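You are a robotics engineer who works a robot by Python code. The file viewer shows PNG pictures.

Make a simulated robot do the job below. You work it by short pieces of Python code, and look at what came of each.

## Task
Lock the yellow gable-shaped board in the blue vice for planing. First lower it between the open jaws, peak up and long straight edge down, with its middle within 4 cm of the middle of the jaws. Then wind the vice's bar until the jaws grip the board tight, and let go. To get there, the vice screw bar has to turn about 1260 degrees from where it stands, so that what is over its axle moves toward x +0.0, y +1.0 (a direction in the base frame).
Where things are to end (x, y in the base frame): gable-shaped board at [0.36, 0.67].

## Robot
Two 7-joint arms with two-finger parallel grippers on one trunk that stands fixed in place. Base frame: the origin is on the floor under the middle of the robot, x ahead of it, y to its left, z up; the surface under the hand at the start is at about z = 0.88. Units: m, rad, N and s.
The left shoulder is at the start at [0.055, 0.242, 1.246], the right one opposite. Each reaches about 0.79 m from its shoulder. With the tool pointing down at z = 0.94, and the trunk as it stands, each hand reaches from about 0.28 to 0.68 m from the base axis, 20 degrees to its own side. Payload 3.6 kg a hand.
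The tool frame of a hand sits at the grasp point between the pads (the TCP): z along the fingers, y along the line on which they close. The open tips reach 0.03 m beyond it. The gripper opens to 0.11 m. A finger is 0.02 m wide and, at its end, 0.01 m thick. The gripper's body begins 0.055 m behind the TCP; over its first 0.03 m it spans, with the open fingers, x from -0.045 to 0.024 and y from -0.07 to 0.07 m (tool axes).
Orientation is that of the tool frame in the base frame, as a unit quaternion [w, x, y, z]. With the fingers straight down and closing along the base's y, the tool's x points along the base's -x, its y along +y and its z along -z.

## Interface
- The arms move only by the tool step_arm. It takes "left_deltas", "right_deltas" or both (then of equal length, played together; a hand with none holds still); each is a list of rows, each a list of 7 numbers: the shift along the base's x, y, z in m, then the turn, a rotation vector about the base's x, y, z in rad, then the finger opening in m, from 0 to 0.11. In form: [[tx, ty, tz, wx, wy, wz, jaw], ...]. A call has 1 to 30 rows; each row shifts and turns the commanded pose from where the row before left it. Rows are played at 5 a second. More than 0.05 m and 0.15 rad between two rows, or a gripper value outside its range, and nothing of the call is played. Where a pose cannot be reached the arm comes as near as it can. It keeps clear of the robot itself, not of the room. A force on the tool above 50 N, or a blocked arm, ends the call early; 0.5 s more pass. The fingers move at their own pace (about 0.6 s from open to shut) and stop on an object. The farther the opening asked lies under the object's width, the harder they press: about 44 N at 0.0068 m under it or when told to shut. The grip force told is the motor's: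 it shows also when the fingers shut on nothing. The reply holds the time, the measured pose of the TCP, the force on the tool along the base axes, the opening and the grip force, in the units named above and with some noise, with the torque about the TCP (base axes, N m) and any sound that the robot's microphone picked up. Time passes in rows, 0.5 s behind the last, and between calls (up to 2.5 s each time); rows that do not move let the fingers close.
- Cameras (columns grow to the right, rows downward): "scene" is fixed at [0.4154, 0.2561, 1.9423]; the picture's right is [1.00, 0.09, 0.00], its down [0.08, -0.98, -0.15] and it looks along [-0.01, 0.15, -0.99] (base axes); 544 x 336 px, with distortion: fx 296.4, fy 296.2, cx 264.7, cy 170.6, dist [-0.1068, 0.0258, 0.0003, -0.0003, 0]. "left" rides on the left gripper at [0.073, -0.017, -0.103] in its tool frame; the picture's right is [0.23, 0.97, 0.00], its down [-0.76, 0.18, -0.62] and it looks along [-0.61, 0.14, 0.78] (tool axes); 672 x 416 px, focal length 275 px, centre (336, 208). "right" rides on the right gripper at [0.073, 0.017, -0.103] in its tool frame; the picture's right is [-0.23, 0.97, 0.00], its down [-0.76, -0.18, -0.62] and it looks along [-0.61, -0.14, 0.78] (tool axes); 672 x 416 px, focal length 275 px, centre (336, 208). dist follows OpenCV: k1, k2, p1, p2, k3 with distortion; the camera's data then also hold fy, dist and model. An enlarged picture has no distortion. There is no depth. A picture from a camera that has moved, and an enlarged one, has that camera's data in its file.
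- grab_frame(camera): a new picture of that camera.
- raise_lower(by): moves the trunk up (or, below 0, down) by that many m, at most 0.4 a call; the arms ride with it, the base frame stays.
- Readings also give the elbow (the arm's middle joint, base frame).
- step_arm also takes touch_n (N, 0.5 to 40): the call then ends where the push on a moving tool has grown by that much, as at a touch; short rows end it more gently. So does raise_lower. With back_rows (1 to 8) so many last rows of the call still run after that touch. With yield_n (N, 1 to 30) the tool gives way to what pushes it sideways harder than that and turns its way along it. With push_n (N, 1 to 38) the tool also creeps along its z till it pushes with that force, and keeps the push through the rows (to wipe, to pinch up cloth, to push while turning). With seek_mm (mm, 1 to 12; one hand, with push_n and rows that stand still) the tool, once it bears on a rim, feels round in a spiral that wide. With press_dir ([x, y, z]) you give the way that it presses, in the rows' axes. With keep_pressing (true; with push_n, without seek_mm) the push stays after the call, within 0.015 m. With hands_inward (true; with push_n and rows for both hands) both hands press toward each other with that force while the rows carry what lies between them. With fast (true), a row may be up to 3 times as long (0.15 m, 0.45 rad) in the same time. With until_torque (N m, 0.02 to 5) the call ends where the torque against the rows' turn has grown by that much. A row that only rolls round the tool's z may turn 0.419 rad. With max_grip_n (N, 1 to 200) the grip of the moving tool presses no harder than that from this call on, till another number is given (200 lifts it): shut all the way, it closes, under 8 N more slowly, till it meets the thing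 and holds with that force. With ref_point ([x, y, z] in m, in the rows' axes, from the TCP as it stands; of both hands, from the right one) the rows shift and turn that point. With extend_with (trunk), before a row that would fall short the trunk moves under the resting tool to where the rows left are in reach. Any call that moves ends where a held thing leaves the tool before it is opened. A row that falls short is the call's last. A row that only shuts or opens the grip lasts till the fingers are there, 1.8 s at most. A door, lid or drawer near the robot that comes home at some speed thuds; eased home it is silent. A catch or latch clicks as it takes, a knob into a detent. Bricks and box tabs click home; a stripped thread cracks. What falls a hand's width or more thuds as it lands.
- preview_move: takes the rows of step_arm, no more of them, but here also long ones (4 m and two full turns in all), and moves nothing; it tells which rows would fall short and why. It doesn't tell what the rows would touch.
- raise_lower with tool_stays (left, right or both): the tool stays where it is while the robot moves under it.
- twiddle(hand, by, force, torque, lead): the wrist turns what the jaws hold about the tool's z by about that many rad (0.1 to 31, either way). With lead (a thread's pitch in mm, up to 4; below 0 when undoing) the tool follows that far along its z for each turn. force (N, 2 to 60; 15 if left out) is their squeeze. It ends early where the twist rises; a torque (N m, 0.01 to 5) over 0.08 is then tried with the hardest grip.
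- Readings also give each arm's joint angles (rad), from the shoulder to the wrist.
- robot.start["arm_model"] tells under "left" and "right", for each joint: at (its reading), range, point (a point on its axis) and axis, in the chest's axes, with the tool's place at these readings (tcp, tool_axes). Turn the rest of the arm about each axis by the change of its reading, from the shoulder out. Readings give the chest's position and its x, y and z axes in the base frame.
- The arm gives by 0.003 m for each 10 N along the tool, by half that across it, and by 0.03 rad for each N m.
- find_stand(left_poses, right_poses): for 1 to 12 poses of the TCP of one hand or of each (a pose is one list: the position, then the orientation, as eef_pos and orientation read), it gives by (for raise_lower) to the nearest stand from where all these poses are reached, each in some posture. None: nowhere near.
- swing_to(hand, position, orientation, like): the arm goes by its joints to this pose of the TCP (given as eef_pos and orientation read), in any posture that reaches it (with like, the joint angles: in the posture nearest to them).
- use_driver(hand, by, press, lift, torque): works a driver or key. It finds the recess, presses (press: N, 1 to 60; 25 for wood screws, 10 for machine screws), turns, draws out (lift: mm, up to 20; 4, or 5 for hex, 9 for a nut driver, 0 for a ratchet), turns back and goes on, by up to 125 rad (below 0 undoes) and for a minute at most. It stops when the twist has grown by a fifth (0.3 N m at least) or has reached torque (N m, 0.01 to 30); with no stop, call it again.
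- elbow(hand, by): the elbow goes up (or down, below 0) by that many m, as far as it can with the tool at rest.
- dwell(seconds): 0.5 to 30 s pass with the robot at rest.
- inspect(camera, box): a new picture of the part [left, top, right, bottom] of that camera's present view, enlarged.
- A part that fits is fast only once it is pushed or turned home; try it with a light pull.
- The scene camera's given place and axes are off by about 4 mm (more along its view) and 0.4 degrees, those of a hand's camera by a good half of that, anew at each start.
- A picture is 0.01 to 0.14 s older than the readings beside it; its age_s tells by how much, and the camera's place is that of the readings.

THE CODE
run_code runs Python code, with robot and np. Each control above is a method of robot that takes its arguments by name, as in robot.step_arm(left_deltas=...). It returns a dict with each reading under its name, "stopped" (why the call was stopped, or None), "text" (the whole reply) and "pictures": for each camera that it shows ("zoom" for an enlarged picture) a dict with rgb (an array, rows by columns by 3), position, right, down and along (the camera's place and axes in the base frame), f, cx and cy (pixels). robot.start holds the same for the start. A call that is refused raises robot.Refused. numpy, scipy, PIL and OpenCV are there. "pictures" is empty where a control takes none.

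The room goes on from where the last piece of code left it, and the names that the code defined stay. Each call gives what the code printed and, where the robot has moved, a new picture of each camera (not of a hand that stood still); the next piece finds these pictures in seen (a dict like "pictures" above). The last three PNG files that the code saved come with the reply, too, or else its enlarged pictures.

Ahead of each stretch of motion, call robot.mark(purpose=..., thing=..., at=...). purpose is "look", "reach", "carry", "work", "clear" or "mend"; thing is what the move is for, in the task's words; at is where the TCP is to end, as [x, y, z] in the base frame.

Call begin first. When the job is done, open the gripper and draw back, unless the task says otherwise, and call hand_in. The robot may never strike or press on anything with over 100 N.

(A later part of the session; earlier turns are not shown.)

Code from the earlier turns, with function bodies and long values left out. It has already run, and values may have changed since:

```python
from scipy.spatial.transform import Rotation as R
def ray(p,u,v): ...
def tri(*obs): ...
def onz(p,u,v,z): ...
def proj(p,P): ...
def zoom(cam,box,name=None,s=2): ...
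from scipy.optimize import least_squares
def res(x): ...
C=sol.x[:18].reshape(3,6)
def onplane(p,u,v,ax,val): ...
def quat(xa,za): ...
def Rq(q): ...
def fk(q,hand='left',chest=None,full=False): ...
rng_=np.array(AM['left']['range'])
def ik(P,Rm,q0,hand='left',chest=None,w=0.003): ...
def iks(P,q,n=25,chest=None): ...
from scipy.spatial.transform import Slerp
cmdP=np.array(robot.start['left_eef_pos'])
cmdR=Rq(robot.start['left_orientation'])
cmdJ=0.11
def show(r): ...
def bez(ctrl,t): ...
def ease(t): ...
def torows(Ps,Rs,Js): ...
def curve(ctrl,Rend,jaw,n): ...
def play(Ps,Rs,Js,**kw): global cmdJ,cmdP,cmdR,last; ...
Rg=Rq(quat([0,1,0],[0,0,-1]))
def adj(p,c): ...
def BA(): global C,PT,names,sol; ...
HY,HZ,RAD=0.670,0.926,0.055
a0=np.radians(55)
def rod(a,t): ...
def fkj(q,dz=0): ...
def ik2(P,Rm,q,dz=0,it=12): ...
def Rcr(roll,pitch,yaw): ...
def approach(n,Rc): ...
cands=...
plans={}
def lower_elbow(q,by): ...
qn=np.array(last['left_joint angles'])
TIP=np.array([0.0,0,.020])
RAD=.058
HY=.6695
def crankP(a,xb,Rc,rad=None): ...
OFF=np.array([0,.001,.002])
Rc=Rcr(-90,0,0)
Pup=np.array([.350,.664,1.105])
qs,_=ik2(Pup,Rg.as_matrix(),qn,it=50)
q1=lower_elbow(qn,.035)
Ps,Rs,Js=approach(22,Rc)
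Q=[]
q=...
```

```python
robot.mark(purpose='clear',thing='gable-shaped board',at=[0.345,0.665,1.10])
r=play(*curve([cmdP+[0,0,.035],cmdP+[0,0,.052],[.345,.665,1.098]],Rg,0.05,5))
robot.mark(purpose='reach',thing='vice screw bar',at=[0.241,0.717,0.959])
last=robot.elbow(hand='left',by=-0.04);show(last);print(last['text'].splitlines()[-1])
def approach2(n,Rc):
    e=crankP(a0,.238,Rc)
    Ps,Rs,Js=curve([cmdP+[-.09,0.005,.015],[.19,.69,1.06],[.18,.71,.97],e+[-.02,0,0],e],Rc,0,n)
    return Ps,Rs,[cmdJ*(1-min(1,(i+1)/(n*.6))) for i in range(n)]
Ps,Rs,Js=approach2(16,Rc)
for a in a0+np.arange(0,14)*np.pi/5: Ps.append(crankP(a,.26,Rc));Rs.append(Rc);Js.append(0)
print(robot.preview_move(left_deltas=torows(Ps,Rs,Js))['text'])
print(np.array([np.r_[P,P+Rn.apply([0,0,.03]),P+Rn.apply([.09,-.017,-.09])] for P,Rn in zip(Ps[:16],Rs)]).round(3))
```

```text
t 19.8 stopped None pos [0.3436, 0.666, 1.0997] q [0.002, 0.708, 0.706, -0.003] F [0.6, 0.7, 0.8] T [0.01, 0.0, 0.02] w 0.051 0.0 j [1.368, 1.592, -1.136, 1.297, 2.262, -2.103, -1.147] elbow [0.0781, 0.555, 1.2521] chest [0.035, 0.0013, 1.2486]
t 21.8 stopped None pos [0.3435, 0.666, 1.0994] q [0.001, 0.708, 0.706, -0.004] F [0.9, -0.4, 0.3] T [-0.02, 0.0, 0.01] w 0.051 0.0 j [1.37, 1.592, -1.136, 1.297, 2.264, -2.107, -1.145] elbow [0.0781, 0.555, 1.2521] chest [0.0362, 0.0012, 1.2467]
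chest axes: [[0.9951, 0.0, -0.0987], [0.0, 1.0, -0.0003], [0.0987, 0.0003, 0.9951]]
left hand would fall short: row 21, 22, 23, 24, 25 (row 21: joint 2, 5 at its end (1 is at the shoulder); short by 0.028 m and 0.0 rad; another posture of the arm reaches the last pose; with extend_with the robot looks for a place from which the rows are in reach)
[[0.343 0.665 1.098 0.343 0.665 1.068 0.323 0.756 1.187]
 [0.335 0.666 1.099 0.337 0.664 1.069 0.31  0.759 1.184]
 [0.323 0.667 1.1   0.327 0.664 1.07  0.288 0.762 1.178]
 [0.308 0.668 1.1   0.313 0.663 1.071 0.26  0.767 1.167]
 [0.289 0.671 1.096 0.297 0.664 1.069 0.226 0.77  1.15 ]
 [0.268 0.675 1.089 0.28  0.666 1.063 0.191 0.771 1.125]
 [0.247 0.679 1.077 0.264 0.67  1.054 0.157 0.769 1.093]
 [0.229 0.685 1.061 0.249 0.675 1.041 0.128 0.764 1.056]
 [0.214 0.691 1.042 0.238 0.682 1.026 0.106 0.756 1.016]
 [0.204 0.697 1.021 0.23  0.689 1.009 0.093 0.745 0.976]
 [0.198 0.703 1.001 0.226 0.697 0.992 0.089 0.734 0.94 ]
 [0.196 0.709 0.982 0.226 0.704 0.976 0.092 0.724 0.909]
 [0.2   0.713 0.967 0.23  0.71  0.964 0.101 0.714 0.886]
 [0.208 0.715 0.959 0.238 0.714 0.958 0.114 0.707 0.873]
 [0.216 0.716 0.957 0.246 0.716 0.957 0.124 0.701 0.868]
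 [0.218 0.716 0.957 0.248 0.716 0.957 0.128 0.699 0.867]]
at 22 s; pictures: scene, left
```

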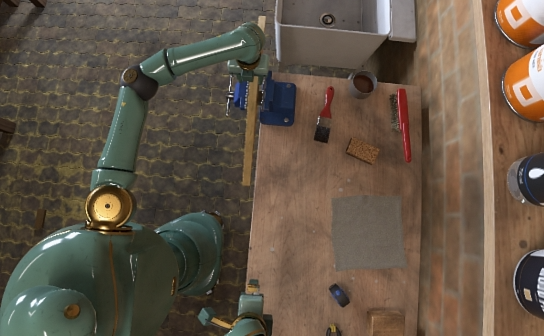

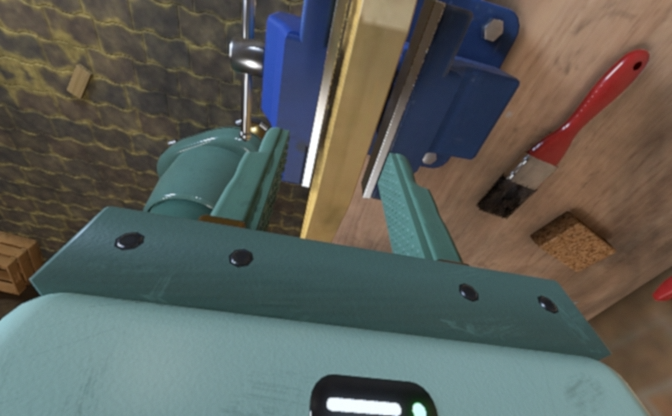

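```python
qn=np.array(last['left_joint angles']);P0=fkj(qn)[0]
out=[]
g=np.random.default_rng(1)
sl=Slerp([0,1],R.concatenate([Rg,Rc]))
sP,sR,sJ=cmdP.copy(),cmdR,cmdJ
for x,y,z in[(.30,.67,1.11),(.27,.68,1.10),(.25,.68,1.10),(.27,.70,1.10)]:
  for fr in(0.1,.25,.4):
    for j1 in(-.3,0,.3):
        Pm=np.array([x,y,z]);Rm=sl(fr)
        q,e=ik2(Pm,Rm.as_matrix(),np.array([j1,1.4,0.5-j1,1.35,2.3,-2.1,-1.1]),it=60)
        path=np.array([fkj(qn+(q-qn)*t)[0] for t in np.linspace(0,1,11)])
        cmdP,cmdR=Pm,Rm
        en=crankP(a0,.238,Rc)
        Ps,Rs,Js=curve([[.19,.69,1.07],[.18,.71,.97],en+[-.02,0,0],en],Rc,0,14)
        for a in np.arange(0,1.2*2*np.pi,.4): Ps.append(crankP(a0+a,.26+a*.001,Rc));Rs.append(Rc)
        qq=q.copy();Q=[];em=0
        for P,Rn in zip(Ps,Rs):
            qq,e2=ik2(P,Rn.as_matrix(),qq);Q.append(qq);em=max(em,e2)
        out.append((Pm,Rm,q))
        print(len(out)-1,Pm,fr,q.round(2),'xmax',path[:,0].max().round(3),'ymin',path[:,1].min().round(3),'zmin',path[:,2].min().round(3),'->',round(em,3),Q[14].round(1))
cmdP,cmdR,cmdJ=sP,sR,sJ
```

```text
0 [0.3  0.67 1.11] 0.1 [-0.4   1.33  0.98  1.36  2.34 -2.43 -0.9 ] xmax 0.371 ymin 0.632 zmin 1.1 -> 0.0 [ 0.1  0.5  1.6  1.   2.2 -1.9 -1. ]
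1 [0.3  0.67 1.11] 0.1 [-0.24  1.3   0.89  1.36  2.36 -2.55 -0.82] xmax 0.373 ymin 0.631 zmin 1.1 -> 0.0 [ 0.2  0.6  1.7  1.   2.1 -2.1 -0.9]
2 [0.3  0.67 1.11] 0.1 [-0.18  1.29  0.86  1.36  2.37 -2.59 -0.79] xmax 0.374 ymin 0.63 zmin 1.1 -> 0.0 [ 0.3  0.6  1.8  1.   2.  -2.2 -0.9]
3 [0.3  0.67 1.11] 0.25 [-0.36  1.23  1.06  1.33  2.38 -2.34 -0.84] xmax 0.389 ymin 0.618 zmin 1.1 -> 0.0 [ 0.1  0.5  1.6  1.   2.2 -1.9 -1. ]
4 [0.3  0.67 1.11] 0.25 [-0.22  1.21  1.    1.33  2.38 -2.45 -0.77] xmax 0.391 ymin 0.618 zmin 1.1 -> 0.0 [ 0.2  0.5  1.7  1.   2.1 -2.  -0.9]
5 [0.3  0.67 1.11] 0.25 [-0.18  1.2   0.99  1.33  2.39 -2.49 -0.74] xmax 0.391 ymin 0.618 zmin 1.1 -> 0.0 [ 0.2  0.6  1.7  1.   2.1 -2.1 -0.9]
6 [0.3  0.67 1.11] 0.4 [-0.32  1.12  1.14  1.33  2.38 -2.22 -0.79] xmax 0.411 ymin 0.599 zmin 1.1 -> 0.0 [ 0.1  0.5  1.5  1.   2.2 -1.9 -1. ]
7 [0.3  0.67 1.11] 0.4 [-0.19  1.09  1.11  1.33  2.38 -2.33 -0.72] xmax 0.413 ymin 0.6 zmin 1.1 -> 0.0 [ 0.1  0.5  1.6  1.   2.1 -2.  -0.9]
8 [0.3  0.67 1.11] 0.4 [-0.15  1.08  1.1   1.33  2.38 -2.37 -0.69] xmax 0.413 ymin 0.6 zmin 1.1 -> 0.0 [ 0.2  0.5  1.7  1.   2.1 -2.  -0.9]
9 [0.27 0.68 1.1 ] 0.1 [-0.45  1.25  1.09  1.39  2.35 -2.53 -0.89] xmax 0.376 ymin 0.625 zmin 1.092 -> 0.0 [ 0.1  0.5  1.6  1.   2.2 -2.  -1. ]
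10 [0.27 0.68 1.1 ] 0.1 [-0.33  1.23  1.03  1.39  2.38 -2.64 -0.81] xmax 0.376 ymin 0.624 zmin 1.097 -> 0.0 [ 0.2  0.6  1.7  1.   2.1 -2.1 -0.9]
11 [0.27 0.68 1.1 ] 0.1 [-0.29  1.22  1.01  1.39  2.4  -2.68 -0.78] xmax 0.377 ymin 0.624 zmin 1.098 -> 0.0 [ 0.3  0.6  1.8  1.   2.  -2.2 -0.9]
12 [0.27 0.68 1.1 ] 0.25 [-0.41  1.17  1.16  1.33  2.4  -2.43 -0.85] xmax 0.391 ymin 0.614 zmin 1.093 -> 0.0 [ 0.1  0.5  1.6  1.   2.2 -1.9 -1. ]
13 [0.27 0.68 1.1 ] 0.25 [-0.3   1.15  1.12  1.33  2.41 -2.53 -0.77] xmax 0.392 ymin 0.614 zmin 1.098 -> 0.0 [ 0.2  0.5  1.7  1.   2.1 -2.1 -0.9]
14 [0.27 0.68 1.1 ] 0.25 [-0.26  1.14  1.11  1.33  2.42 -2.57 -0.75] xmax 0.392 ymin 0.614 zmin 1.099 -> 0.0 [ 0.2  0.6  1.7  1.   2.1 -2.1 -0.9]
15 [0.27 0.68 1.1 ] 0.4 [-0.36  1.07  1.23  1.32  2.41 -2.31 -0.8 ] xmax 0.41 ymin 0.598 zmin 1.095 -> 0.0 [ 0.1  0.5  1.6  1.   2.2 -1.9 -1. ]
16 [0.27 0.68 1.1 ] 0.4 [-0.26  1.05  1.21  1.32  2.41 -2.41 -0.73] xmax 0.411 ymin 0.6 zmin 1.1 -> 0.0 [ 0.2  0.5  1.7  1.   2.1 -2.  -0.9]
17 [0.27 0.68 1.1 ] 0.4 [-0.22  1.05  1.21  1.32  2.42 -2.45 -0.71] xmax 0.411 ymin 0.6 zmin 1.1 -> 0.0 [ 0.2  0.5  1.7  1.   2.1 -2.1 -0.9]
18 [0.25 0.68 1.1 ] 0.1 [-0.51  1.2   1.18  1.43  2.4  -2.61 -0.85] xmax 0.377 ymin 0.616 zmin 1.088 -> 0.0 [ 0.1  0.5  1.6  1.   2.2 -2.  -1. ]
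19 [0.25 0.68 1.1 ] 0.1 [-0.41  1.19  1.14  1.43  2.44 -2.71 -0.77] xmax 0.378 ymin 0.615 zmin 1.093 -> 0.0 [ 0.2  0.6  1.8  1.   2.1 -2.1 -0.9]
20 [0.25 0.68 1.1 ] 0.1 [-0.38  1.18  1.13  1.43  2.46 -2.75 -0.74] xmax 0.378 ymin 0.615 zmin 1.095 -> 0.0 [ 0.3  0.6  1.8  1.   2.  -2.2 -0.9]
21 [0.25 0.68 1.1 ] 0.25 [-0.46  1.13  1.24  1.37  2.44 -2.5  -0.81] xmax 0.392 ymin 0.607 zmin 1.091 -> 0.0 [ 0.1  0.5  1.6  1.   2.2 -2.  -1. ]
22 [0.25 0.68 1.1 ] 0.25 [-0.37  1.12  1.21  1.37  2.46 -2.59 -0.74] xmax 0.392 ymin 0.607 zmin 1.095 -> 0.0 [ 0.2  0.6  1.7  1.   2.1 -2.1 -0.9]
23 [0.25 0.68 1.1 ] 0.25 [-0.34  1.11  1.21  1.37  2.47 -2.63 -0.71] xmax 0.392 ymin 0.607 zmin 1.097 -> 0.0 [ 0.2  0.6  1.8  1.   2.1 -2.1 -0.9]
24 [0.25 0.68 1.1 ] 0.4 [-0.41  1.04  1.3   1.34  2.45 -2.36 -0.77] xmax 0.41 ymin 0.592 zmin 1.093 -> 0.0 [ 0.1  0.5  1.6  1.   2.2 -1.9 -1. ]
25 [0.25 0.68 1.1 ] 0.4 [-0.32  1.03  1.29  1.34  2.46 -2.46 -0.7 ] xmax 0.41 ymin 0.594 zmin 1.098 -> 0.0 [ 0.2  0.5  1.7  1.   2.1 -2.  -0.9]
26 [0.25 0.68 1.1 ] 0.4 [-0.29  1.02  1.28  1.34  2.47 -2.5  -0.68] xmax 0.41 ymin 0.594 zmin 1.099 -> 0.0 [ 0.2  0.6  1.7  1.   2.1 -2.1 -0.9]
27 [0.27 0.7  1.1 ] 0.1 [-0.4   1.29  1.04  1.27  2.31 -2.5  -0.99] xmax 0.37 ymin 0.643 zmin 1.096 -> 0.0 [ 0.1  0.5  1.6  1.   2.2 -1.9 -1. ]
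28 [0.27 0.7  1.1 ] 0.1 [-0.25  1.26  0.98  1.27  2.32 -2.62 -0.91] xmax 0.371 ymin 0.643 zmin 1.099 -> 0.0 [ 0.2  0.6  1.7  1.   2.1 -2.1 -0.9]
29 [0.27 0.7  1.1 ] 0.1 [-0.21  1.25  0.96  1.27  2.34 -2.66 -0.88] xmax 0.372 ymin 0.642 zmin 1.1 -> 0.0 [ 0.3  0.6  1.8  1.   2.  -2.1 -0.9]
30 [0.27 0.7  1.1 ] 0.25 [-0.37  1.22  1.12  1.21  2.37 -2.42 -0.93] xmax 0.384 ymin 0.635 zmin 1.096 -> 0.0 [ 0.1  0.5  1.6  1.   2.2 -1.9 -1. ]
31 [0.27 0.7  1.1 ] 0.25 [-0.24  1.2   1.08  1.21  2.37 -2.53 -0.86] xmax 0.385 ymin 0.635 zmin 1.1 -> 0.0 [ 0.2  0.5  1.7  1.   2.1 -2.  -0.9]
32 [0.27 0.7  1.1 ] 0.25 [-0.2   1.19  1.07  1.21  2.38 -2.57 -0.83] xmax 0.386 ymin 0.635 zmin 1.1 -> 0.0 [ 0.2  0.6  1.7  1.   2.1 -2.1 -0.9]
33 [0.27 0.7  1.1 ] 0.4 [-0.33  1.13  1.2   1.19  2.4  -2.31 -0.87] xmax 0.402 ymin 0.62 zmin 1.097 -> 0.0 [ 0.1  0.5  1.5  1.   2.2 -1.9 -1. ]
34 [0.27 0.7  1.1 ] 0.4 [-0.21  1.11  1.18  1.19  2.39 -2.42 -0.8 ] xmax 0.403 ymin 0.622 zmin 1.1 -> 0.0 [ 0.2  0.5  1.7  1.   2.1 -2.  -0.9]
35 [0.27 0.7  1.1 ] 0.4 [-0.18  1.1   1.18  1.19  2.39 -2.46 -0.78] xmax 0.403 ymin 0.622 zmin 1.1 -> 0.0 [ 0.2  0.5  1.7  1.   2.1 -2.  -0.9]
at 22 s; pictures: none, as the robot has not moved
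```

```python
Pm=np.array([.28,.70,1.115]);Rm=sl(0.1)
q,e=ik2(Pm,Rm.as_matrix(),np.array([-.2,1.4,0.7,1.35,2.3,-2.1,-1.1]),it=60)
path=np.array([fkj(qn+(q-qn)*t)[0] for t in np.linspace(0,1,11)]);print(q.round(2),path.round(3))
assert path[:,2].min()>1.097
qq=Rm.as_quat()
robot.mark(purpose='reach',thing='vice screw bar',at=[0.241,0.717,0.959])
last=robot.swing_to(hand='left',position=Pm.tolist(),orientation=[float(qq[3]),*map(float,qq[:3])],like=q.tolist());show(last)
cmdP,cmdR=Pm,Rm
en=crankP(a0,.238,Rc)
PsA,RsA,JsA=curve([[.19,.705,1.08],[.18,.715,.97],en+[-.02,0,0],en],Rc,0,21)
JsA=[cmdJ*(1-min(1,(i+1)/8)) for i in range(21)]
Ps,Rs,Js=list(PsA),list(RsA),list(JsA)
for a in a0+np.arange(0,9)*np.pi/4: Ps.append(crankP(a,.26,Rc));Rs.append(Rc);Js.append(0)
print(robot.preview_move(left_deltas=torows(Ps,Rs,Js))['text'])
print(np.linalg.norm(np.array(torows(PsA,RsA,JsA))[:,3:6],axis=1).max())
```

```text
[-0.32  1.33  0.98  1.24  2.34 -2.54 -0.95] [[0.342 0.666 1.1  ]
 [0.352 0.66  1.109]
 [0.359 0.655 1.115]
 [0.364 0.651 1.117]
 [0.365 0.65  1.118]
 [0.362 0.651 1.117]
 [0.355 0.655 1.115]
 [0.343 0.662 1.113]
 [0.327 0.672 1.111]
 [0.306 0.685 1.112]
 [0.28  0.7   1.115]]
t 25.1 stopped None pos [0.2799, 0.6996, 1.1148] q [0.085, 0.66, 0.746, -0.003] F [0.1, -0.5, 1.0] T [0.01, -0.03, 0.01] w 0.051 0.1 j [2.829, 1.812, -2.159, 1.236, 2.354, -2.562, -0.935] elbow [0.0541, 0.5502, 1.1952] chest [0.0355, -0.0008, 1.2479]
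left hand would fall short: row 25, 26, 27, 29, 30 (row 25: joint 2, 5 at its end (1 is at the shoulder); short by 0.021 m and 0.0 rad; another posture of the arm reaches the last pose; with extend_with the robot looks for a place from which the rows are in reach)
0.1408629078079131
at 25 s; pictures: scene, left
```

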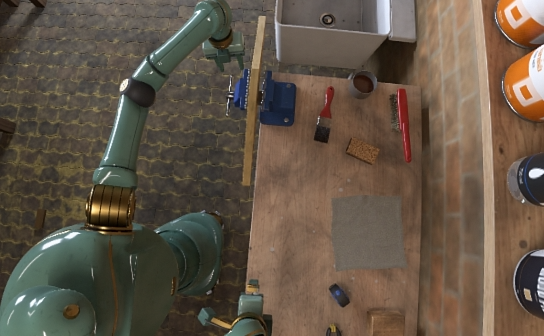

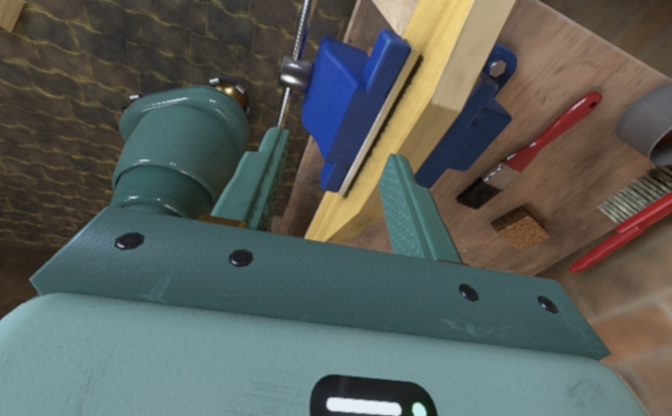

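```python
qn=np.array(last['left_joint angles'])
def bestmargin(P,Rm,q0,dz=0):
    lo,hi=rng_[:,0],rng_[:,1]
    def f(q):
        p,r,_,_o=fkj(q,dz);return np.r_[(p-P)*300,60*R.from_matrix(r@Rm.T).as_rotvec(),.05*np.exp(-(hi-q)*8),.05*np.exp(-(q-lo)*8)]
    s=least_squares(f,q0);return s.x,min((hi-s.x).min(),(s.x-lo).min()),np.linalg.norm(s.fun[:3])/300
for dz in(0,-.1):
  for p0,p1,y0,y1 in[(0,0,0,0),(15,0,0,0),(20,0,0,0),(12,0,-8,0),(15,0,-12,0),(8,8,-8,8),(12,4,-6,6),(10,5,-10,5),(0,0,-15,0),(5,10,-5,10)]:
    q=np.array([2.5,2.4,-2.1,1.1,2.7,-1.3,-1.4]);ms=[];j4=[]
    for a in np.arange(8)*np.pi/4:
        Rn=Rcr(-90,p0-p1*np.cos(a),y0+y1*np.sin(a));q,mg,e=bestmargin(crankP(a,.272,Rn)+OFF,Rn.as_matrix(),q,dz);ms.append(mg);j4.append(q[3])
    print(dz,(p0,p1,y0,y1),np.round(ms,2),'j4min',round(min(j4),2))
```

```text
0 (0, 0, 0, 0) [-0.02  0.06  0.04 -0.03 -0.02 -0.11 -0.12 -0.08] j4min 0.58
0 (15, 0, 0, 0) [0.11 0.15 0.17 0.13 0.06 0.02 0.02 0.05] j4min 0.95
0 (20, 0, 0, 0) [0.15 0.2  0.21 0.16 0.1  0.07 0.08 0.11] j4min 1.03
0 (12, 0, -8, 0) [0.11 0.18 0.1  0.05 0.09 0.03 0.02 0.05] j4min 0.61
0 (15, 0, -12, 0) [0.15 0.23 0.07 0.   0.14 0.07 0.06 0.09] j4min 0.5
0 (8, 8, -8, 8) [0.03 0.09 0.14 0.15 0.11 0.06 0.02 0.  ] j4min 0.86
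0 (12, 4, -6, 6) [0.07 0.12 0.16 0.15 0.1  0.06 0.04 0.04] j4min 0.9
0 (10, 5, -10, 5) [0.07 0.14 0.12 0.1  0.12 0.06 0.03 0.03] j4min 0.72
0 (0, 0, -15, 0) [ 0.08 -0.03 -0.19 -0.19 -0.2   0.   -0.04 -0.01] j4min 0.2
0 (5, 10, -5, 10) [-0.02  0.03  0.08  0.1   0.08  0.05 -0.   -0.04] j4min 0.96
-0.1 (0, 0, 0, 0) [ 0.03  0.09  0.11  0.06 -0.02 -0.08 -0.08 -0.04] j4min 1.14
-0.1 (15, 0, 0, 0) [0.14 0.19 0.2  0.16 0.1  0.06 0.06 0.08] j4min 1.3
-0.1 (20, 0, 0, 0) [0.18 0.23 0.24 0.2  0.15 0.11 0.11 0.12] j4min 1.33
-0.1 (12, 0, -8, 0) [0.15 0.21 0.24 0.18 0.1  0.06 0.05 0.08] j4min 1.09
-0.1 (15, 0, -12, 0) [0.18 0.26 0.26 0.23 0.14 0.1  0.09 0.12] j4min 1.01
-0.1 (8, 8, -8, 8) [0.07 0.12 0.16 0.16 0.13 0.09 0.05 0.04] j4min 1.25
-0.1 (12, 4, -6, 6) [0.11 0.16 0.18 0.17 0.13 0.09 0.07 0.07] j4min 1.27
-0.1 (10, 5, -10, 5) [0.11 0.17 0.2  0.18 0.13 0.09 0.06 0.06] j4min 1.15
-0.1 (0, 0, -15, 0) [ 0.11  0.12  0.03  0.01  0.08 -0.   -0.01  0.02] j4min 0.69
-0.1 (5, 10, -5, 10) [ 0.02  0.07  0.11  0.13  0.12  0.07  0.02 -0.  ] j4min 1.32
at 25 s; pictures: none, as the robot has not moved
```

```python
Rc=Rcr(-90,18,-4)
a0=np.radians(60)
en=crankP(a0,.240,Rc)+[0,0,.006]
n=17
PsA,RsA,JsA=curve([[.215,.705,1.08],[.195,.715,1.0],en+[-.015,0,.006],en],Rc,0,n)
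JsA=[cmdJ*(1-min(1,(i+1)/8)) for i in range(n)]
Ps,Rs,Js=list(PsA),list(RsA),list(JsA)
for i,a in enumerate(a0+np.arange(0,13)*np.pi/4): Ps.append(crankP(a,.26+.002*i,Rc));Rs.append(Rc);Js.append(0)
pv=robot.preview_move(left_deltas=torows(Ps,Rs,Js))['text'];print(pv)
mx=np.linalg.norm(np.array(torows(PsA,RsA,JsA))[:,3:6],axis=1).max();print(mx)
print(np.array([P+Rn.apply([0,0,.03]) for P,Rn in zip(PsA,RsA)]).round(3))
if 'every row' in pv and mx<.15:
    robot.mark(purpose='reach',thing='vice screw bar',at=(crankP(a0,.2605,Rc)+OFF).round(3).tolist())
    r=play(PsA,RsA,JsA);print(cmdP)
    sv5=zoom('scene',[200,55,300,125],'sv5')
```

```text
every row is in reach
0.15391592274931656
[[0.283 0.697 1.085]
 [0.279 0.696 1.083]
 [0.274 0.696 1.079]
 [0.268 0.696 1.073]
 [0.261 0.696 1.066]
 [0.253 0.696 1.057]
 [0.247 0.697 1.046]
 [0.241 0.699 1.033]
 [0.237 0.701 1.02 ]
 [0.234 0.704 1.007]
 [0.232 0.707 0.994]
 [0.233 0.71  0.982]
 [0.235 0.713 0.972]
 [0.239 0.715 0.963]
 [0.244 0.717 0.958]
 [0.248 0.718 0.956]
 [0.249 0.718 0.956]]
at 25 s; pictures: scene
```

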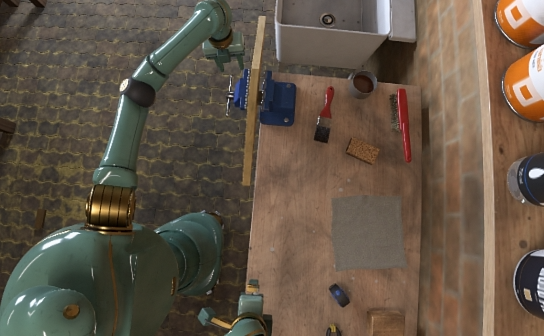

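```python
n=18
PsA,RsA,JsA=curve([[.215,.705,1.08],[.195,.715,1.0],en+[-.015,0,.006],en],Rc,0,n)
JsA=[cmdJ*(1-min(1,(i+1)/8)) for i in range(n)]
robot.mark(purpose='reach',thing='vice screw bar',at=(crankP(a0,.2605,Rc)+OFF).round(3).tolist())
r=play(PsA,RsA,JsA);print(cmdP)
sv5=zoom('scene',[200,55,300,125],'sv5')
l7=zoom('left',[130,0,550,260],'l7')
g_=[robot.grab_frame(camera='left') for _ in range(6)]
print(g_[0].keys())
if 'left_eef_pos' in g_[0]: print(np.mean([x['left_eef_pos'] for x in g_],0)-cmdP)
```

```text
t 29.0 stopped None pos [0.2216, 0.7206, 0.9647] q [0.586, 0.029, 0.809, -0.022] F [-0.1, 0.3, -0.4] T [-0.03, 0.01, 0.0] w 0.0 33.4 j [2.698, 2.457, -1.95, 1.121, 2.424, -1.499, -1.038] elbow [-0.0485, 0.4606, 1.0485] chest [0.0359, -0.0009, 1.2477]
[0.2210252  0.72005632 0.96518034]
dict_keys(['stopped', 'text', 'taken', 'pictures'])
at 29 s; pictures: scene, left, sv5.png, l7.png
```

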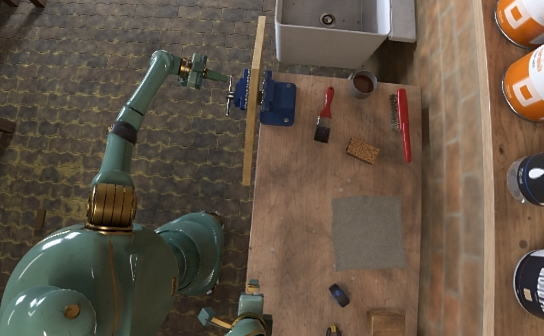

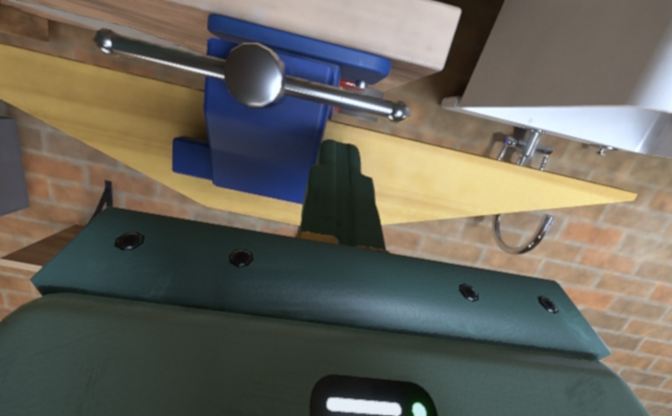

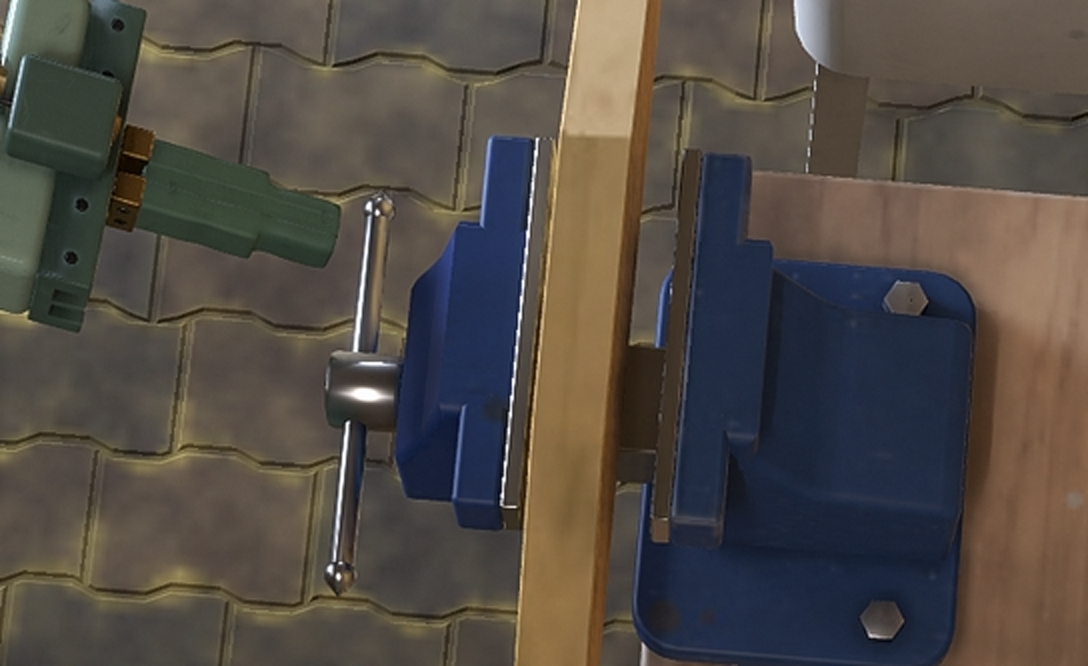

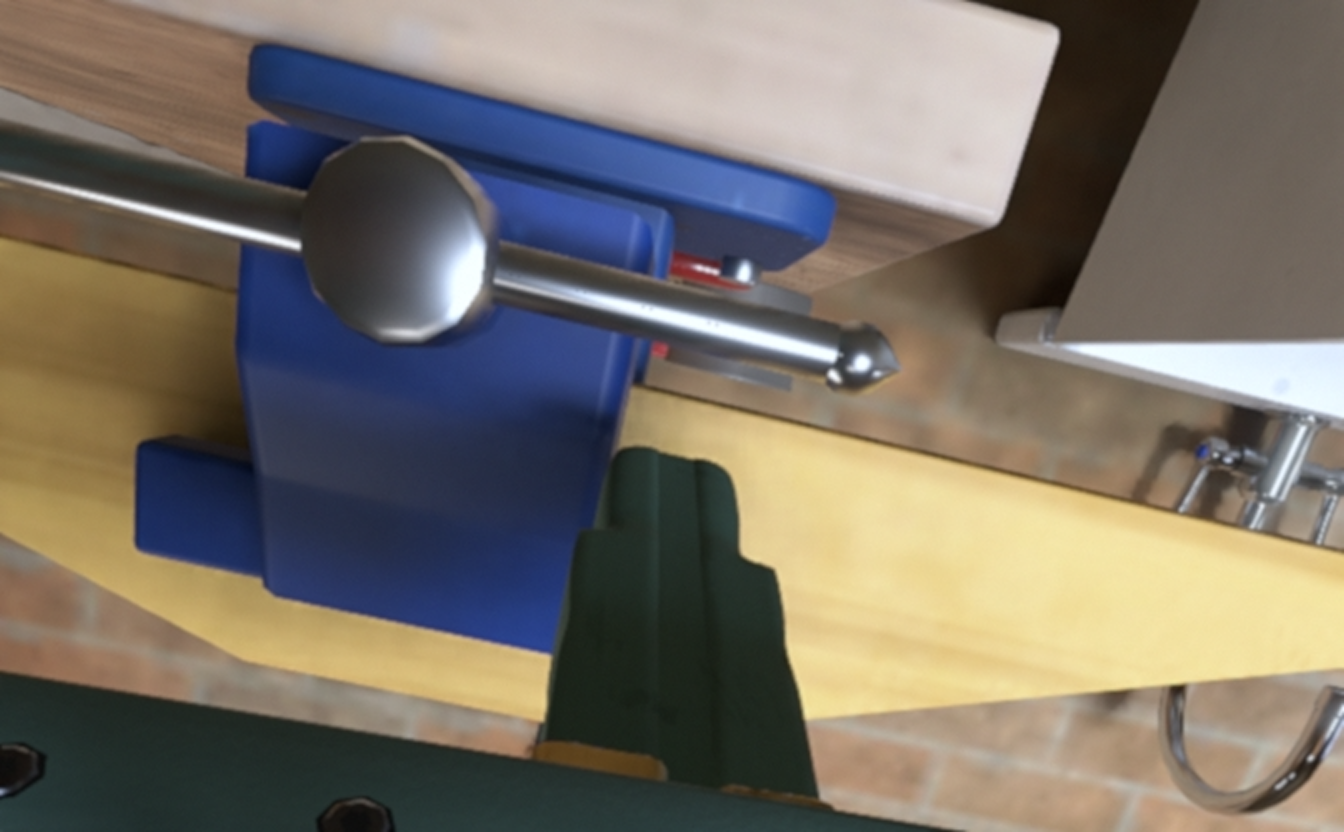

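```python
s5=adj(sv5,C[0]);l7A=adj(l7,C[1])
print('tip top edge',onz(s5,341,210,.965),onz(s5,328,255,.965),'model',cmdP+Rc.apply([-.009,0,.027]))
print('bar',onz(s5,374,280,.926),'body front',onz(s5,411,290,.945),onz(s5,396,455,.945))
print('knob',tri((s5,379,207),(l7A,862,357)))
print('hub face',onplane(l7A,394,240,0,.245).round(4))
for uv in[(247,175),(237,355),(625,400),(648,212)]:print('body',onplane(l7A,*uv,0,.273).round(4))
print(np.mean([x['pictures']['left']['position'] for x in g_],0)-(cmdP+Rc.apply([.073,-.017,-.103])))
```

```text
tip top edge [0.2517 0.7245 0.965 ] [0.2487 0.706  0.965 ] model [0.24941556 0.71807107 0.96539639]
bar [0.2611 0.7153 0.926 ] body front [0.2786 0.7038 0.945 ] [0.2796 0.6369 0.945 ]
knob (array([0.26  , 0.7457, 0.9252]), [0.0005, 0.0005])
hub face [0.245  0.6704 0.9252]
body [0.273  0.6366 0.9197]
body [0.273  0.6367 0.9494]
body [0.273  0.7074 0.9415]
body [0.273  0.7048 0.91  ]
[ 0.00068414 -0.00020458 -0.00078196]
at 29 s; pictures: none, as the robot has not moved
```

```python
OFF=np.array([.0006,0,-.0006]);TIP=np.array([0,0,.016]);HY,HZ=.670,.9257;RAD=.057
PITCH=.006
def xbar(a): return .2605+PITCH*max(0,a-np.radians(76))/(2*np.pi)
def crank(degs,**kw):
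    Ps=[crankP(np.radians(d),xbar(np.radians(d)),Rc) for d in degs]
    return play(Ps,[Rc]*len(Ps),[0.0]*len(Ps),**kw)
steps=[4,5,6,7,9,12,15,18]+[20]*13+[16,12,8,4]
degs=60+np.cumsum(steps);print(degs)
P1=crankP(a0,.2605,Rc)
Ps=[cmdP+(P1-cmdP)*.3,cmdP+(P1-cmdP)*.7,P1]+[crankP(np.radians(d),xbar(np.radians(d)),Rc) for d in degs]
pv=robot.preview_move(left_deltas=torows(Ps,[Rc]*len(Ps),[0]*len(Ps)))['text'];print(pv)
if 'every row' in pv:
    robot.mark(purpose='work',thing='vice screw bar',at=Ps[-1].round(3).tolist())
    r=play(Ps,[Rc]*len(Ps),[0.0]*len(Ps));print(cmdP);ang=degs[-1]
    sv6=zoom('scene',[200,55,300,125],'sv6')
```

```text
[ 64  69  75  82  91 103 118 136 156 176 196 216 236 256 276 296 316 336 356 376 396 412 424 432 436]
every row is in reach
t 35.2 stopped None pos [0.2513, 0.7254, 0.945] q [0.587, 0.029, 0.808, -0.021] F [1.7, 0.7, 2.0] T [0.01, -0.06, 0.03] w 0.0 34.2 j [2.66, 2.353, -2.171, 1.011, 2.595, -1.325, -1.232] elbow [-0.043, 0.4799, 1.0701] chest [0.0358, -0.0011, 1.2478]
[0.25072016 0.72636833 0.94503382]
at 35 s; pictures: scene, left, sv6.png
```

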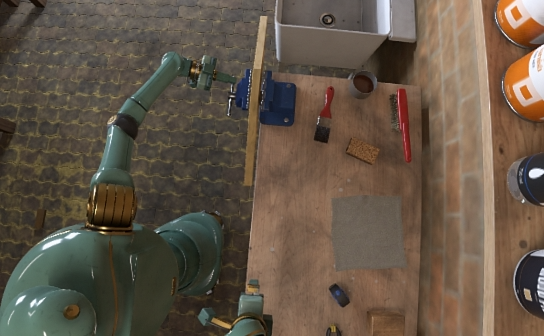

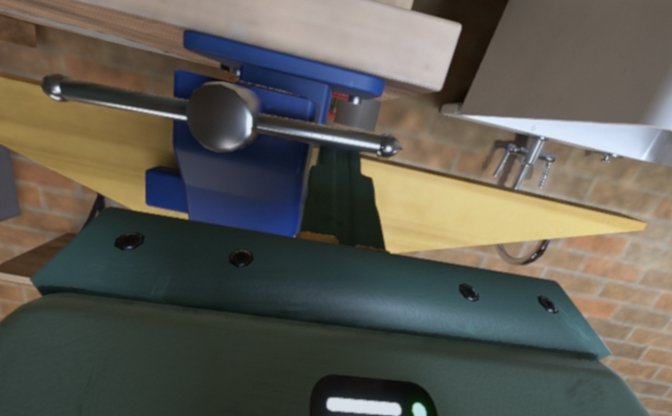

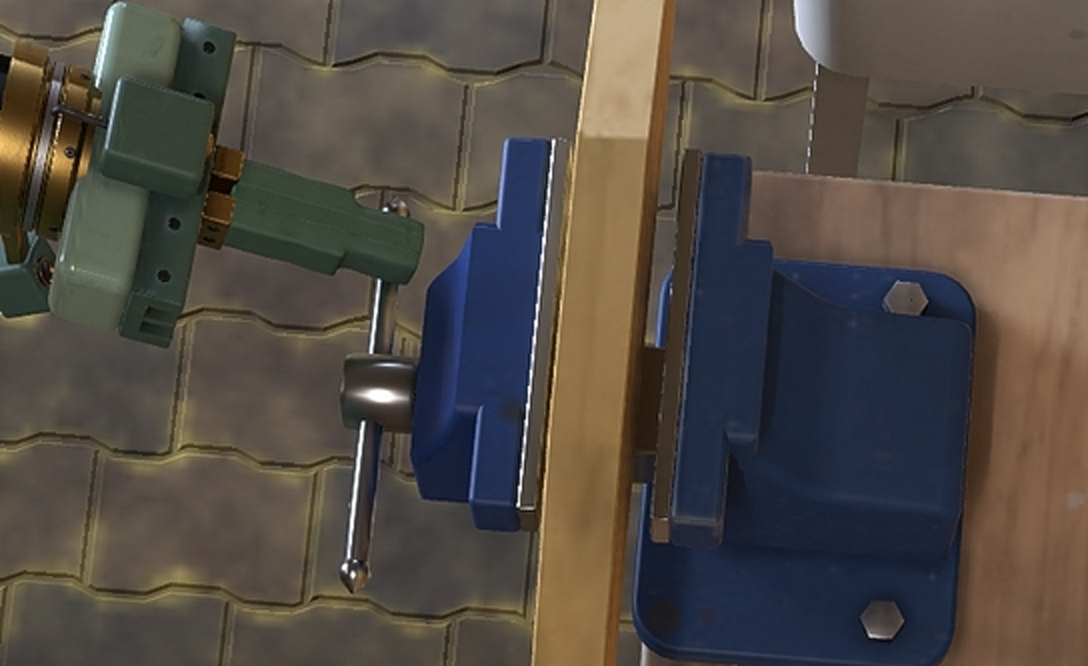

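```python
s6=adj(sv6,C[0]);print('jaw',onz(s6,517,506,1.005),onz(s5,501,505,1.005))
steps=[7,14]+[21]*19+[18]
d1=ang+np.cumsum(steps)
d2=d1[-1]+np.cumsum([12]+[21]*15+[18,14,10,5]);print(d1[-1],d2[-1])
robot.mark(purpose='work',thing='vice screw bar',at=crankP(np.radians(d2[-1]),xbar(np.radians(d2[-1])),Rc).round(3).tolist())
r=crank(d1);ang=d1[-1]
if not r['stopped'] and np.linalg.norm(r['left_ft_force'])<12:
    r=crank(d2);ang=d2[-1]
print(cmdP)
sv7=zoom('scene',[200,55,300,125],'sv7')
```

```text
jaw [0.333  0.5986 1.005 ] [0.3272 0.5985 1.005 ]
874 1248
t 40.0 stopped None pos [0.2567, 0.6968, 0.8828] q [0.588, 0.028, 0.808, -0.02] F [0.8, 0.5, 0.3] T [-0.03, -0.06, 0.01] w 0.0 34.0 j [2.751, 2.443, -2.272, 0.969, 2.573, -1.286, -1.374] elbow [-0.0363, 0.4591, 1.0381] chest [0.0355, -0.0002, 1.2469]
t 44.4 stopped None pos [0.2637, 0.6827, 0.8758] q [0.589, 0.027, 0.808, -0.019] F [0.5, 2.0, 1.6] T [-0.04, -0.01, 0.03] w 0.0 34.1 j [2.763, 2.491, -2.267, 1.031, 2.51, -1.248, -1.36] elbow [-0.0371, 0.4498, 1.0318] chest [0.0358, 0.0003, 1.2493]
[0.2642535  0.68291244 0.87548986]
at 44 s; pictures: scene, left, sv7.png
```

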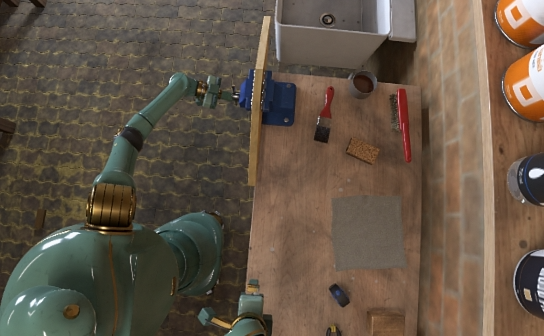

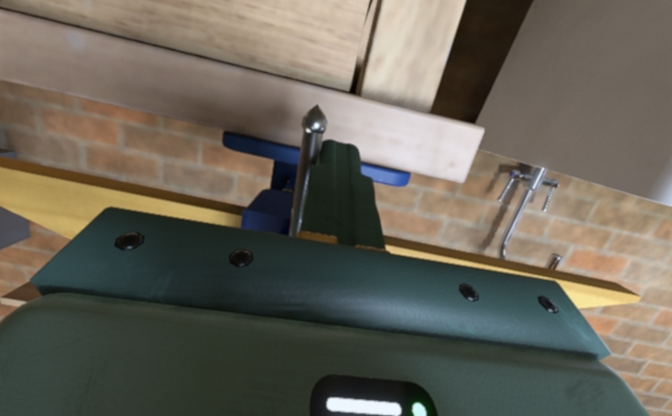

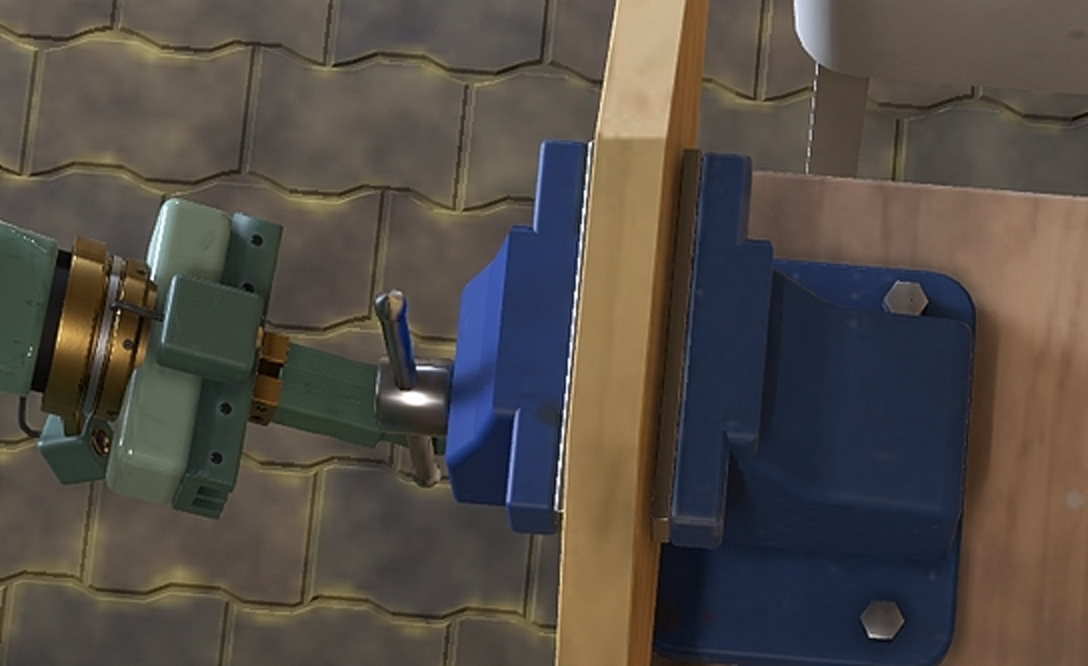

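```python
def curang(r,near):
    P=np.array(r['left_eef_pos'])+Rq(r['left_orientation']).apply(TIP);a=np.degrees(np.arctan2(P[1]-HY,P[2]-HZ))
    a+=360*np.round((near-a)/360);F=np.array(r['left_ft_force'])
    tq=np.cross(np.array(r['left_eef_pos'])-[P[0],HY,HZ],F)[0]+r['left_torque'][0]
    print('finger angle',round(a,1),'r',round(np.hypot(P[1]-HY,P[2]-HZ),4),'torque on axle',round(tq,2));return a
d3=ang+8*np.arange(1,23)
robot.mark(purpose='work',thing='vice screw bar',at=crankP(np.radians(1345),xbar(np.radians(1345)),Rc).round(3).tolist())
r=crank(d3,touch_n=22);ang=curang(r,1340);print(r['text'].splitlines()[-2:])
sv8=zoom('scene',[200,55,300,125],'sv8')
```

```text
t 50.1 stopped stopped in row 16 (left hand): the force on the tool changed by as much as was asked; the commanded pose now lies on the row's line, as far along as the tool got pos [0.2654, 0.6181, 0.9446] q [0.584, 0.027, 0.811, -0.022] F [-3.8, 0.9, -8.9] T [-0.06, 0.13, 0.0] w 0.0 34.4 j [2.365, 2.536, -2.267, 1.614, 2.506, -0.84, -1.267] elbow [-0.1179, 0.4395, 1.077] chest [0.0361, 0.002, 1.2492]
finger angle 1364.6 r 0.0548 torque on axle 0.38
['chest axes: [[0.9952, 0.0001, -0.0977], [-0.0002, 1.0, -0.0014], [0.0977, 0.0014, 0.9952]]', "stopped in row 16 (left hand): the force on the tool changed by as much as was asked; the commanded pose now lies on the row's line, as far along as the tool got"]
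at 50 s; pictures: scene, left, sv8.png
```

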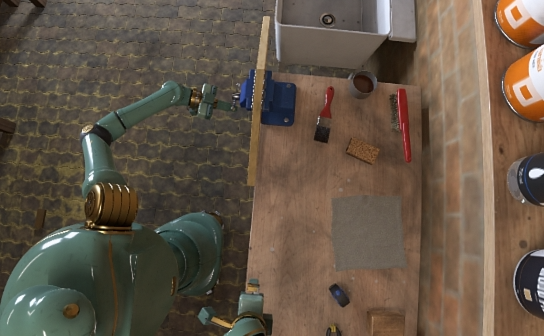

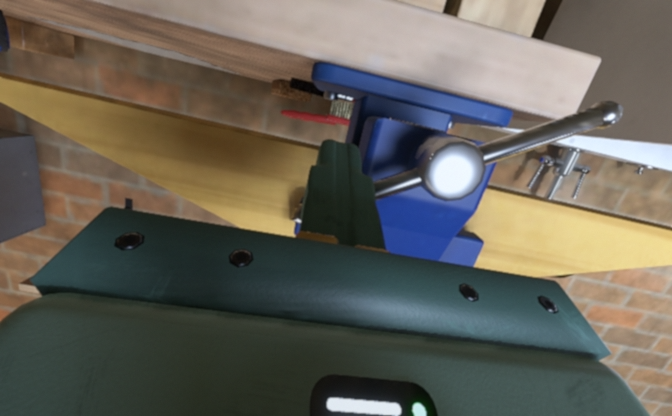

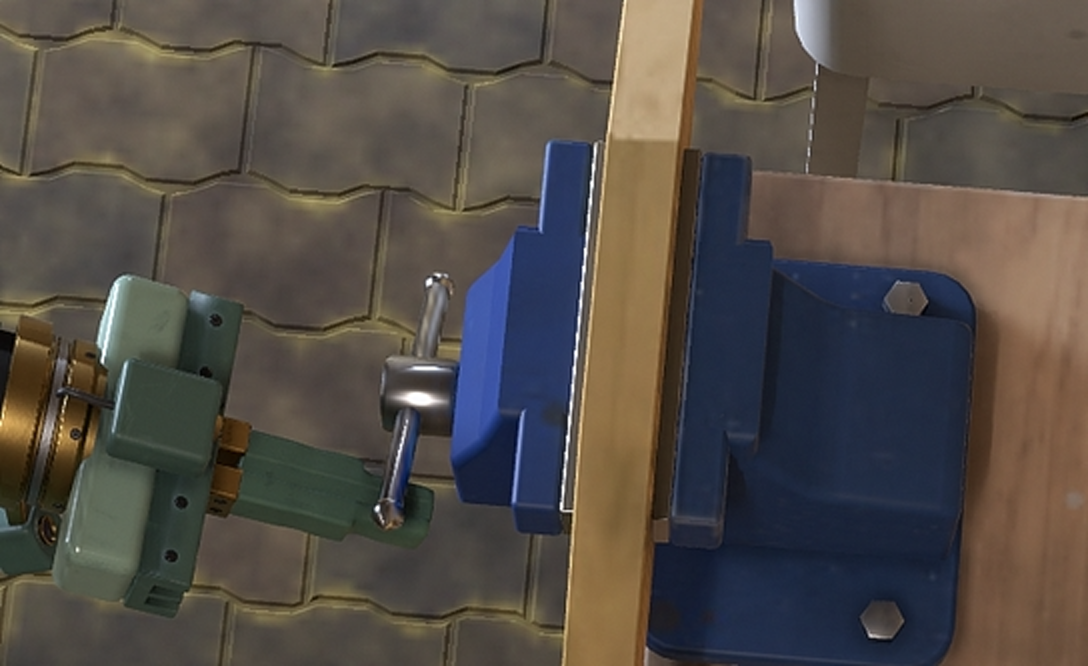

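```python
d4=ang+2.0*np.arange(1,16)
robot.mark(purpose='work',thing='vice screw bar',at=crankP(np.radians(ang+15),xbar(np.radians(ang+15)),Rc).round(3).tolist())
r=crank(d4,touch_n=28);ang=curang(r,1370);print(r['text'])
sv9=zoom('scene',[200,55,300,125],'sv9')
```

```text
t 52.5 stopped stopped in row 9 (left hand): the force on the tool changed by as much as was asked; the commanded pose now lies on the row's line, as far along as the tool got pos [0.2646, 0.6179, 0.9479] q [0.574, 0.024, 0.818, -0.03] F [-1.8, 2.3, -14.0] T [-0.13, 0.19, 0.06] w 0.0 34.1 j [2.337, 2.517, -2.262, 1.628, 2.501, -0.831, -1.229] elbow [-0.1224, 0.4394, 1.0851] chest [0.0363, 0.0025, 1.2492]
finger angle 1367.5 r 0.0559 torque on axle 0.55
time: 52.5
left_eef_pos: [0.2646, 0.6179, 0.9479]
left_orientation: [0.574, 0.024, 0.818, -0.03]
left_ft_force: [-1.8, 2.3, -14.0]
left_torque: [-0.13, 0.19, 0.06]
left_gripper_width: 0.0
left_grasp_force: 34.1
left_joint angles: [2.337, 2.517, -2.262, 1.628, 2.501, -0.831, -1.229]
left_elbow: [-0.1224, 0.4394, 1.0851]
right_eef_pos: [0.4101, 0.0373, 1.2494]
right_orientation: [0.0, -0.001, 1.0, -0.001]
right_ft_force: [0.3, -0.2, -0.1]
right_torque: [0.0, 0.02, -0.04]
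right_gripper_width: 0.1101
right_grasp_force: 0.0
right_joint angles: [2.281, 0.079, -1.724, 1.442, -1.564, 1.904, -2.44]
right_elbow: [0.3135, -0.2393, 1.4231]
left joints allow a turn about the tool's z of: [1.745, -4.538]
trunk travel left (down, up): [-0.362, 0.401]
chest position: [0.0363, 0.0025, 1.2492]
chest axes: [[0.9952, -0.0001, -0.0978], [-0.0001, 1.0, -0.0017], [0.0978, 0.0017, 0.9952]]
stopped in row 9 (left hand): the force on the tool changed by as much as was asked; the commanded pose now lies on the row's line, as far along as the tool got
at 52 s; pictures: scene, left, sv9.png
```

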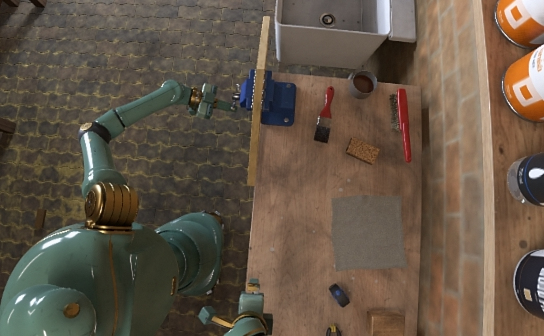

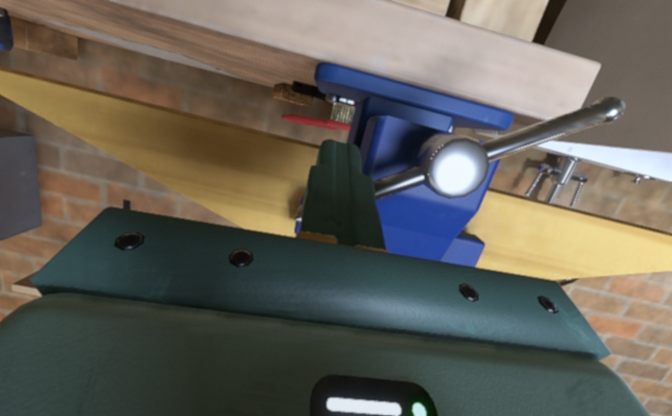

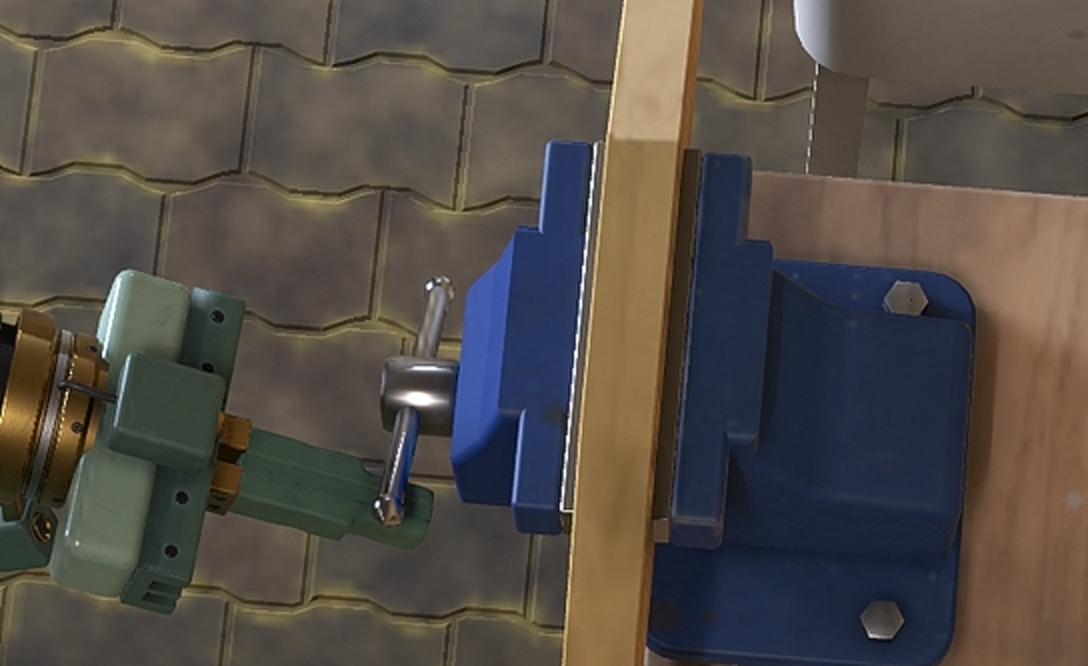

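```python
cmdR=Rq(last['left_orientation'])
Re=Rcr(-90,42,-4)
n=14
Ps,Rs,Js=curve([cmdP+[-.004,-.008,-.018],cmdP+[-.06,-.008,-.004],[.185,.63,.98],[.175,.645,1.02]],Re,0,n)
sl=Slerp([0,1],R.concatenate([cmdR,Re]));u=np.arange(1,n+1)/n
Rs=[sl(k) for k in ease((u-.25)/.75)];Js=[float(.09*np.clip((k-.55)/.4,0,1)) for k in u]
print(np.array([np.r_[P+Rn.apply([0,0,.03]),J] for P,Rn,J in zip(Ps,Rs,Js)]).round(3))
pv=robot.preview_move(left_deltas=torows(Ps,Rs,Js))['text'];print(pv)
if 'every row' in pv:
    robot.mark(purpose='clear',thing='vice screw bar',at=[.175,.645,1.02])
    r=play(Ps,Rs,Js)
    sf=zoom('scene',[190,0,440,290],'sf')
    sv10=zoom('scene',[200,55,300,125],'sv10')
    sv11=zoom('scene',[160,0,360,200],'sv11')
```

```text
[[0.292 0.615 0.936 0.   ]
 [0.289 0.613 0.933 0.   ]
 [0.281 0.612 0.931 0.   ]
 [0.27  0.611 0.932 0.   ]
 [0.258 0.612 0.936 0.   ]
 [0.245 0.615 0.942 0.   ]
 [0.232 0.619 0.95  0.   ]
 [0.222 0.624 0.96  0.005]
 [0.213 0.629 0.97  0.021]
 [0.207 0.634 0.98  0.037]
 [0.203 0.638 0.988 0.053]
 [0.2   0.641 0.994 0.069]
 [0.198 0.643 0.999 0.085]
 [0.197 0.643 1.    0.09 ]]
every row is in reach
t 55.7 stopped None pos [0.1763, 0.6428, 1.0236] q [0.409, 0.034, 0.912, -0.011] F [-0.7, 0.7, -0.3] T [0.01, -0.01, -0.03] w 0.0896 0.1 j [1.677, 2.447, -1.885, 1.787, 2.527, -0.864, -0.958] elbow [-0.1686, 0.4653, 1.2344] chest [0.0362, 0.0009, 1.2491]
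at 56 s; pictures: scene, left, sf.png, sv10.png, sv11.png
```

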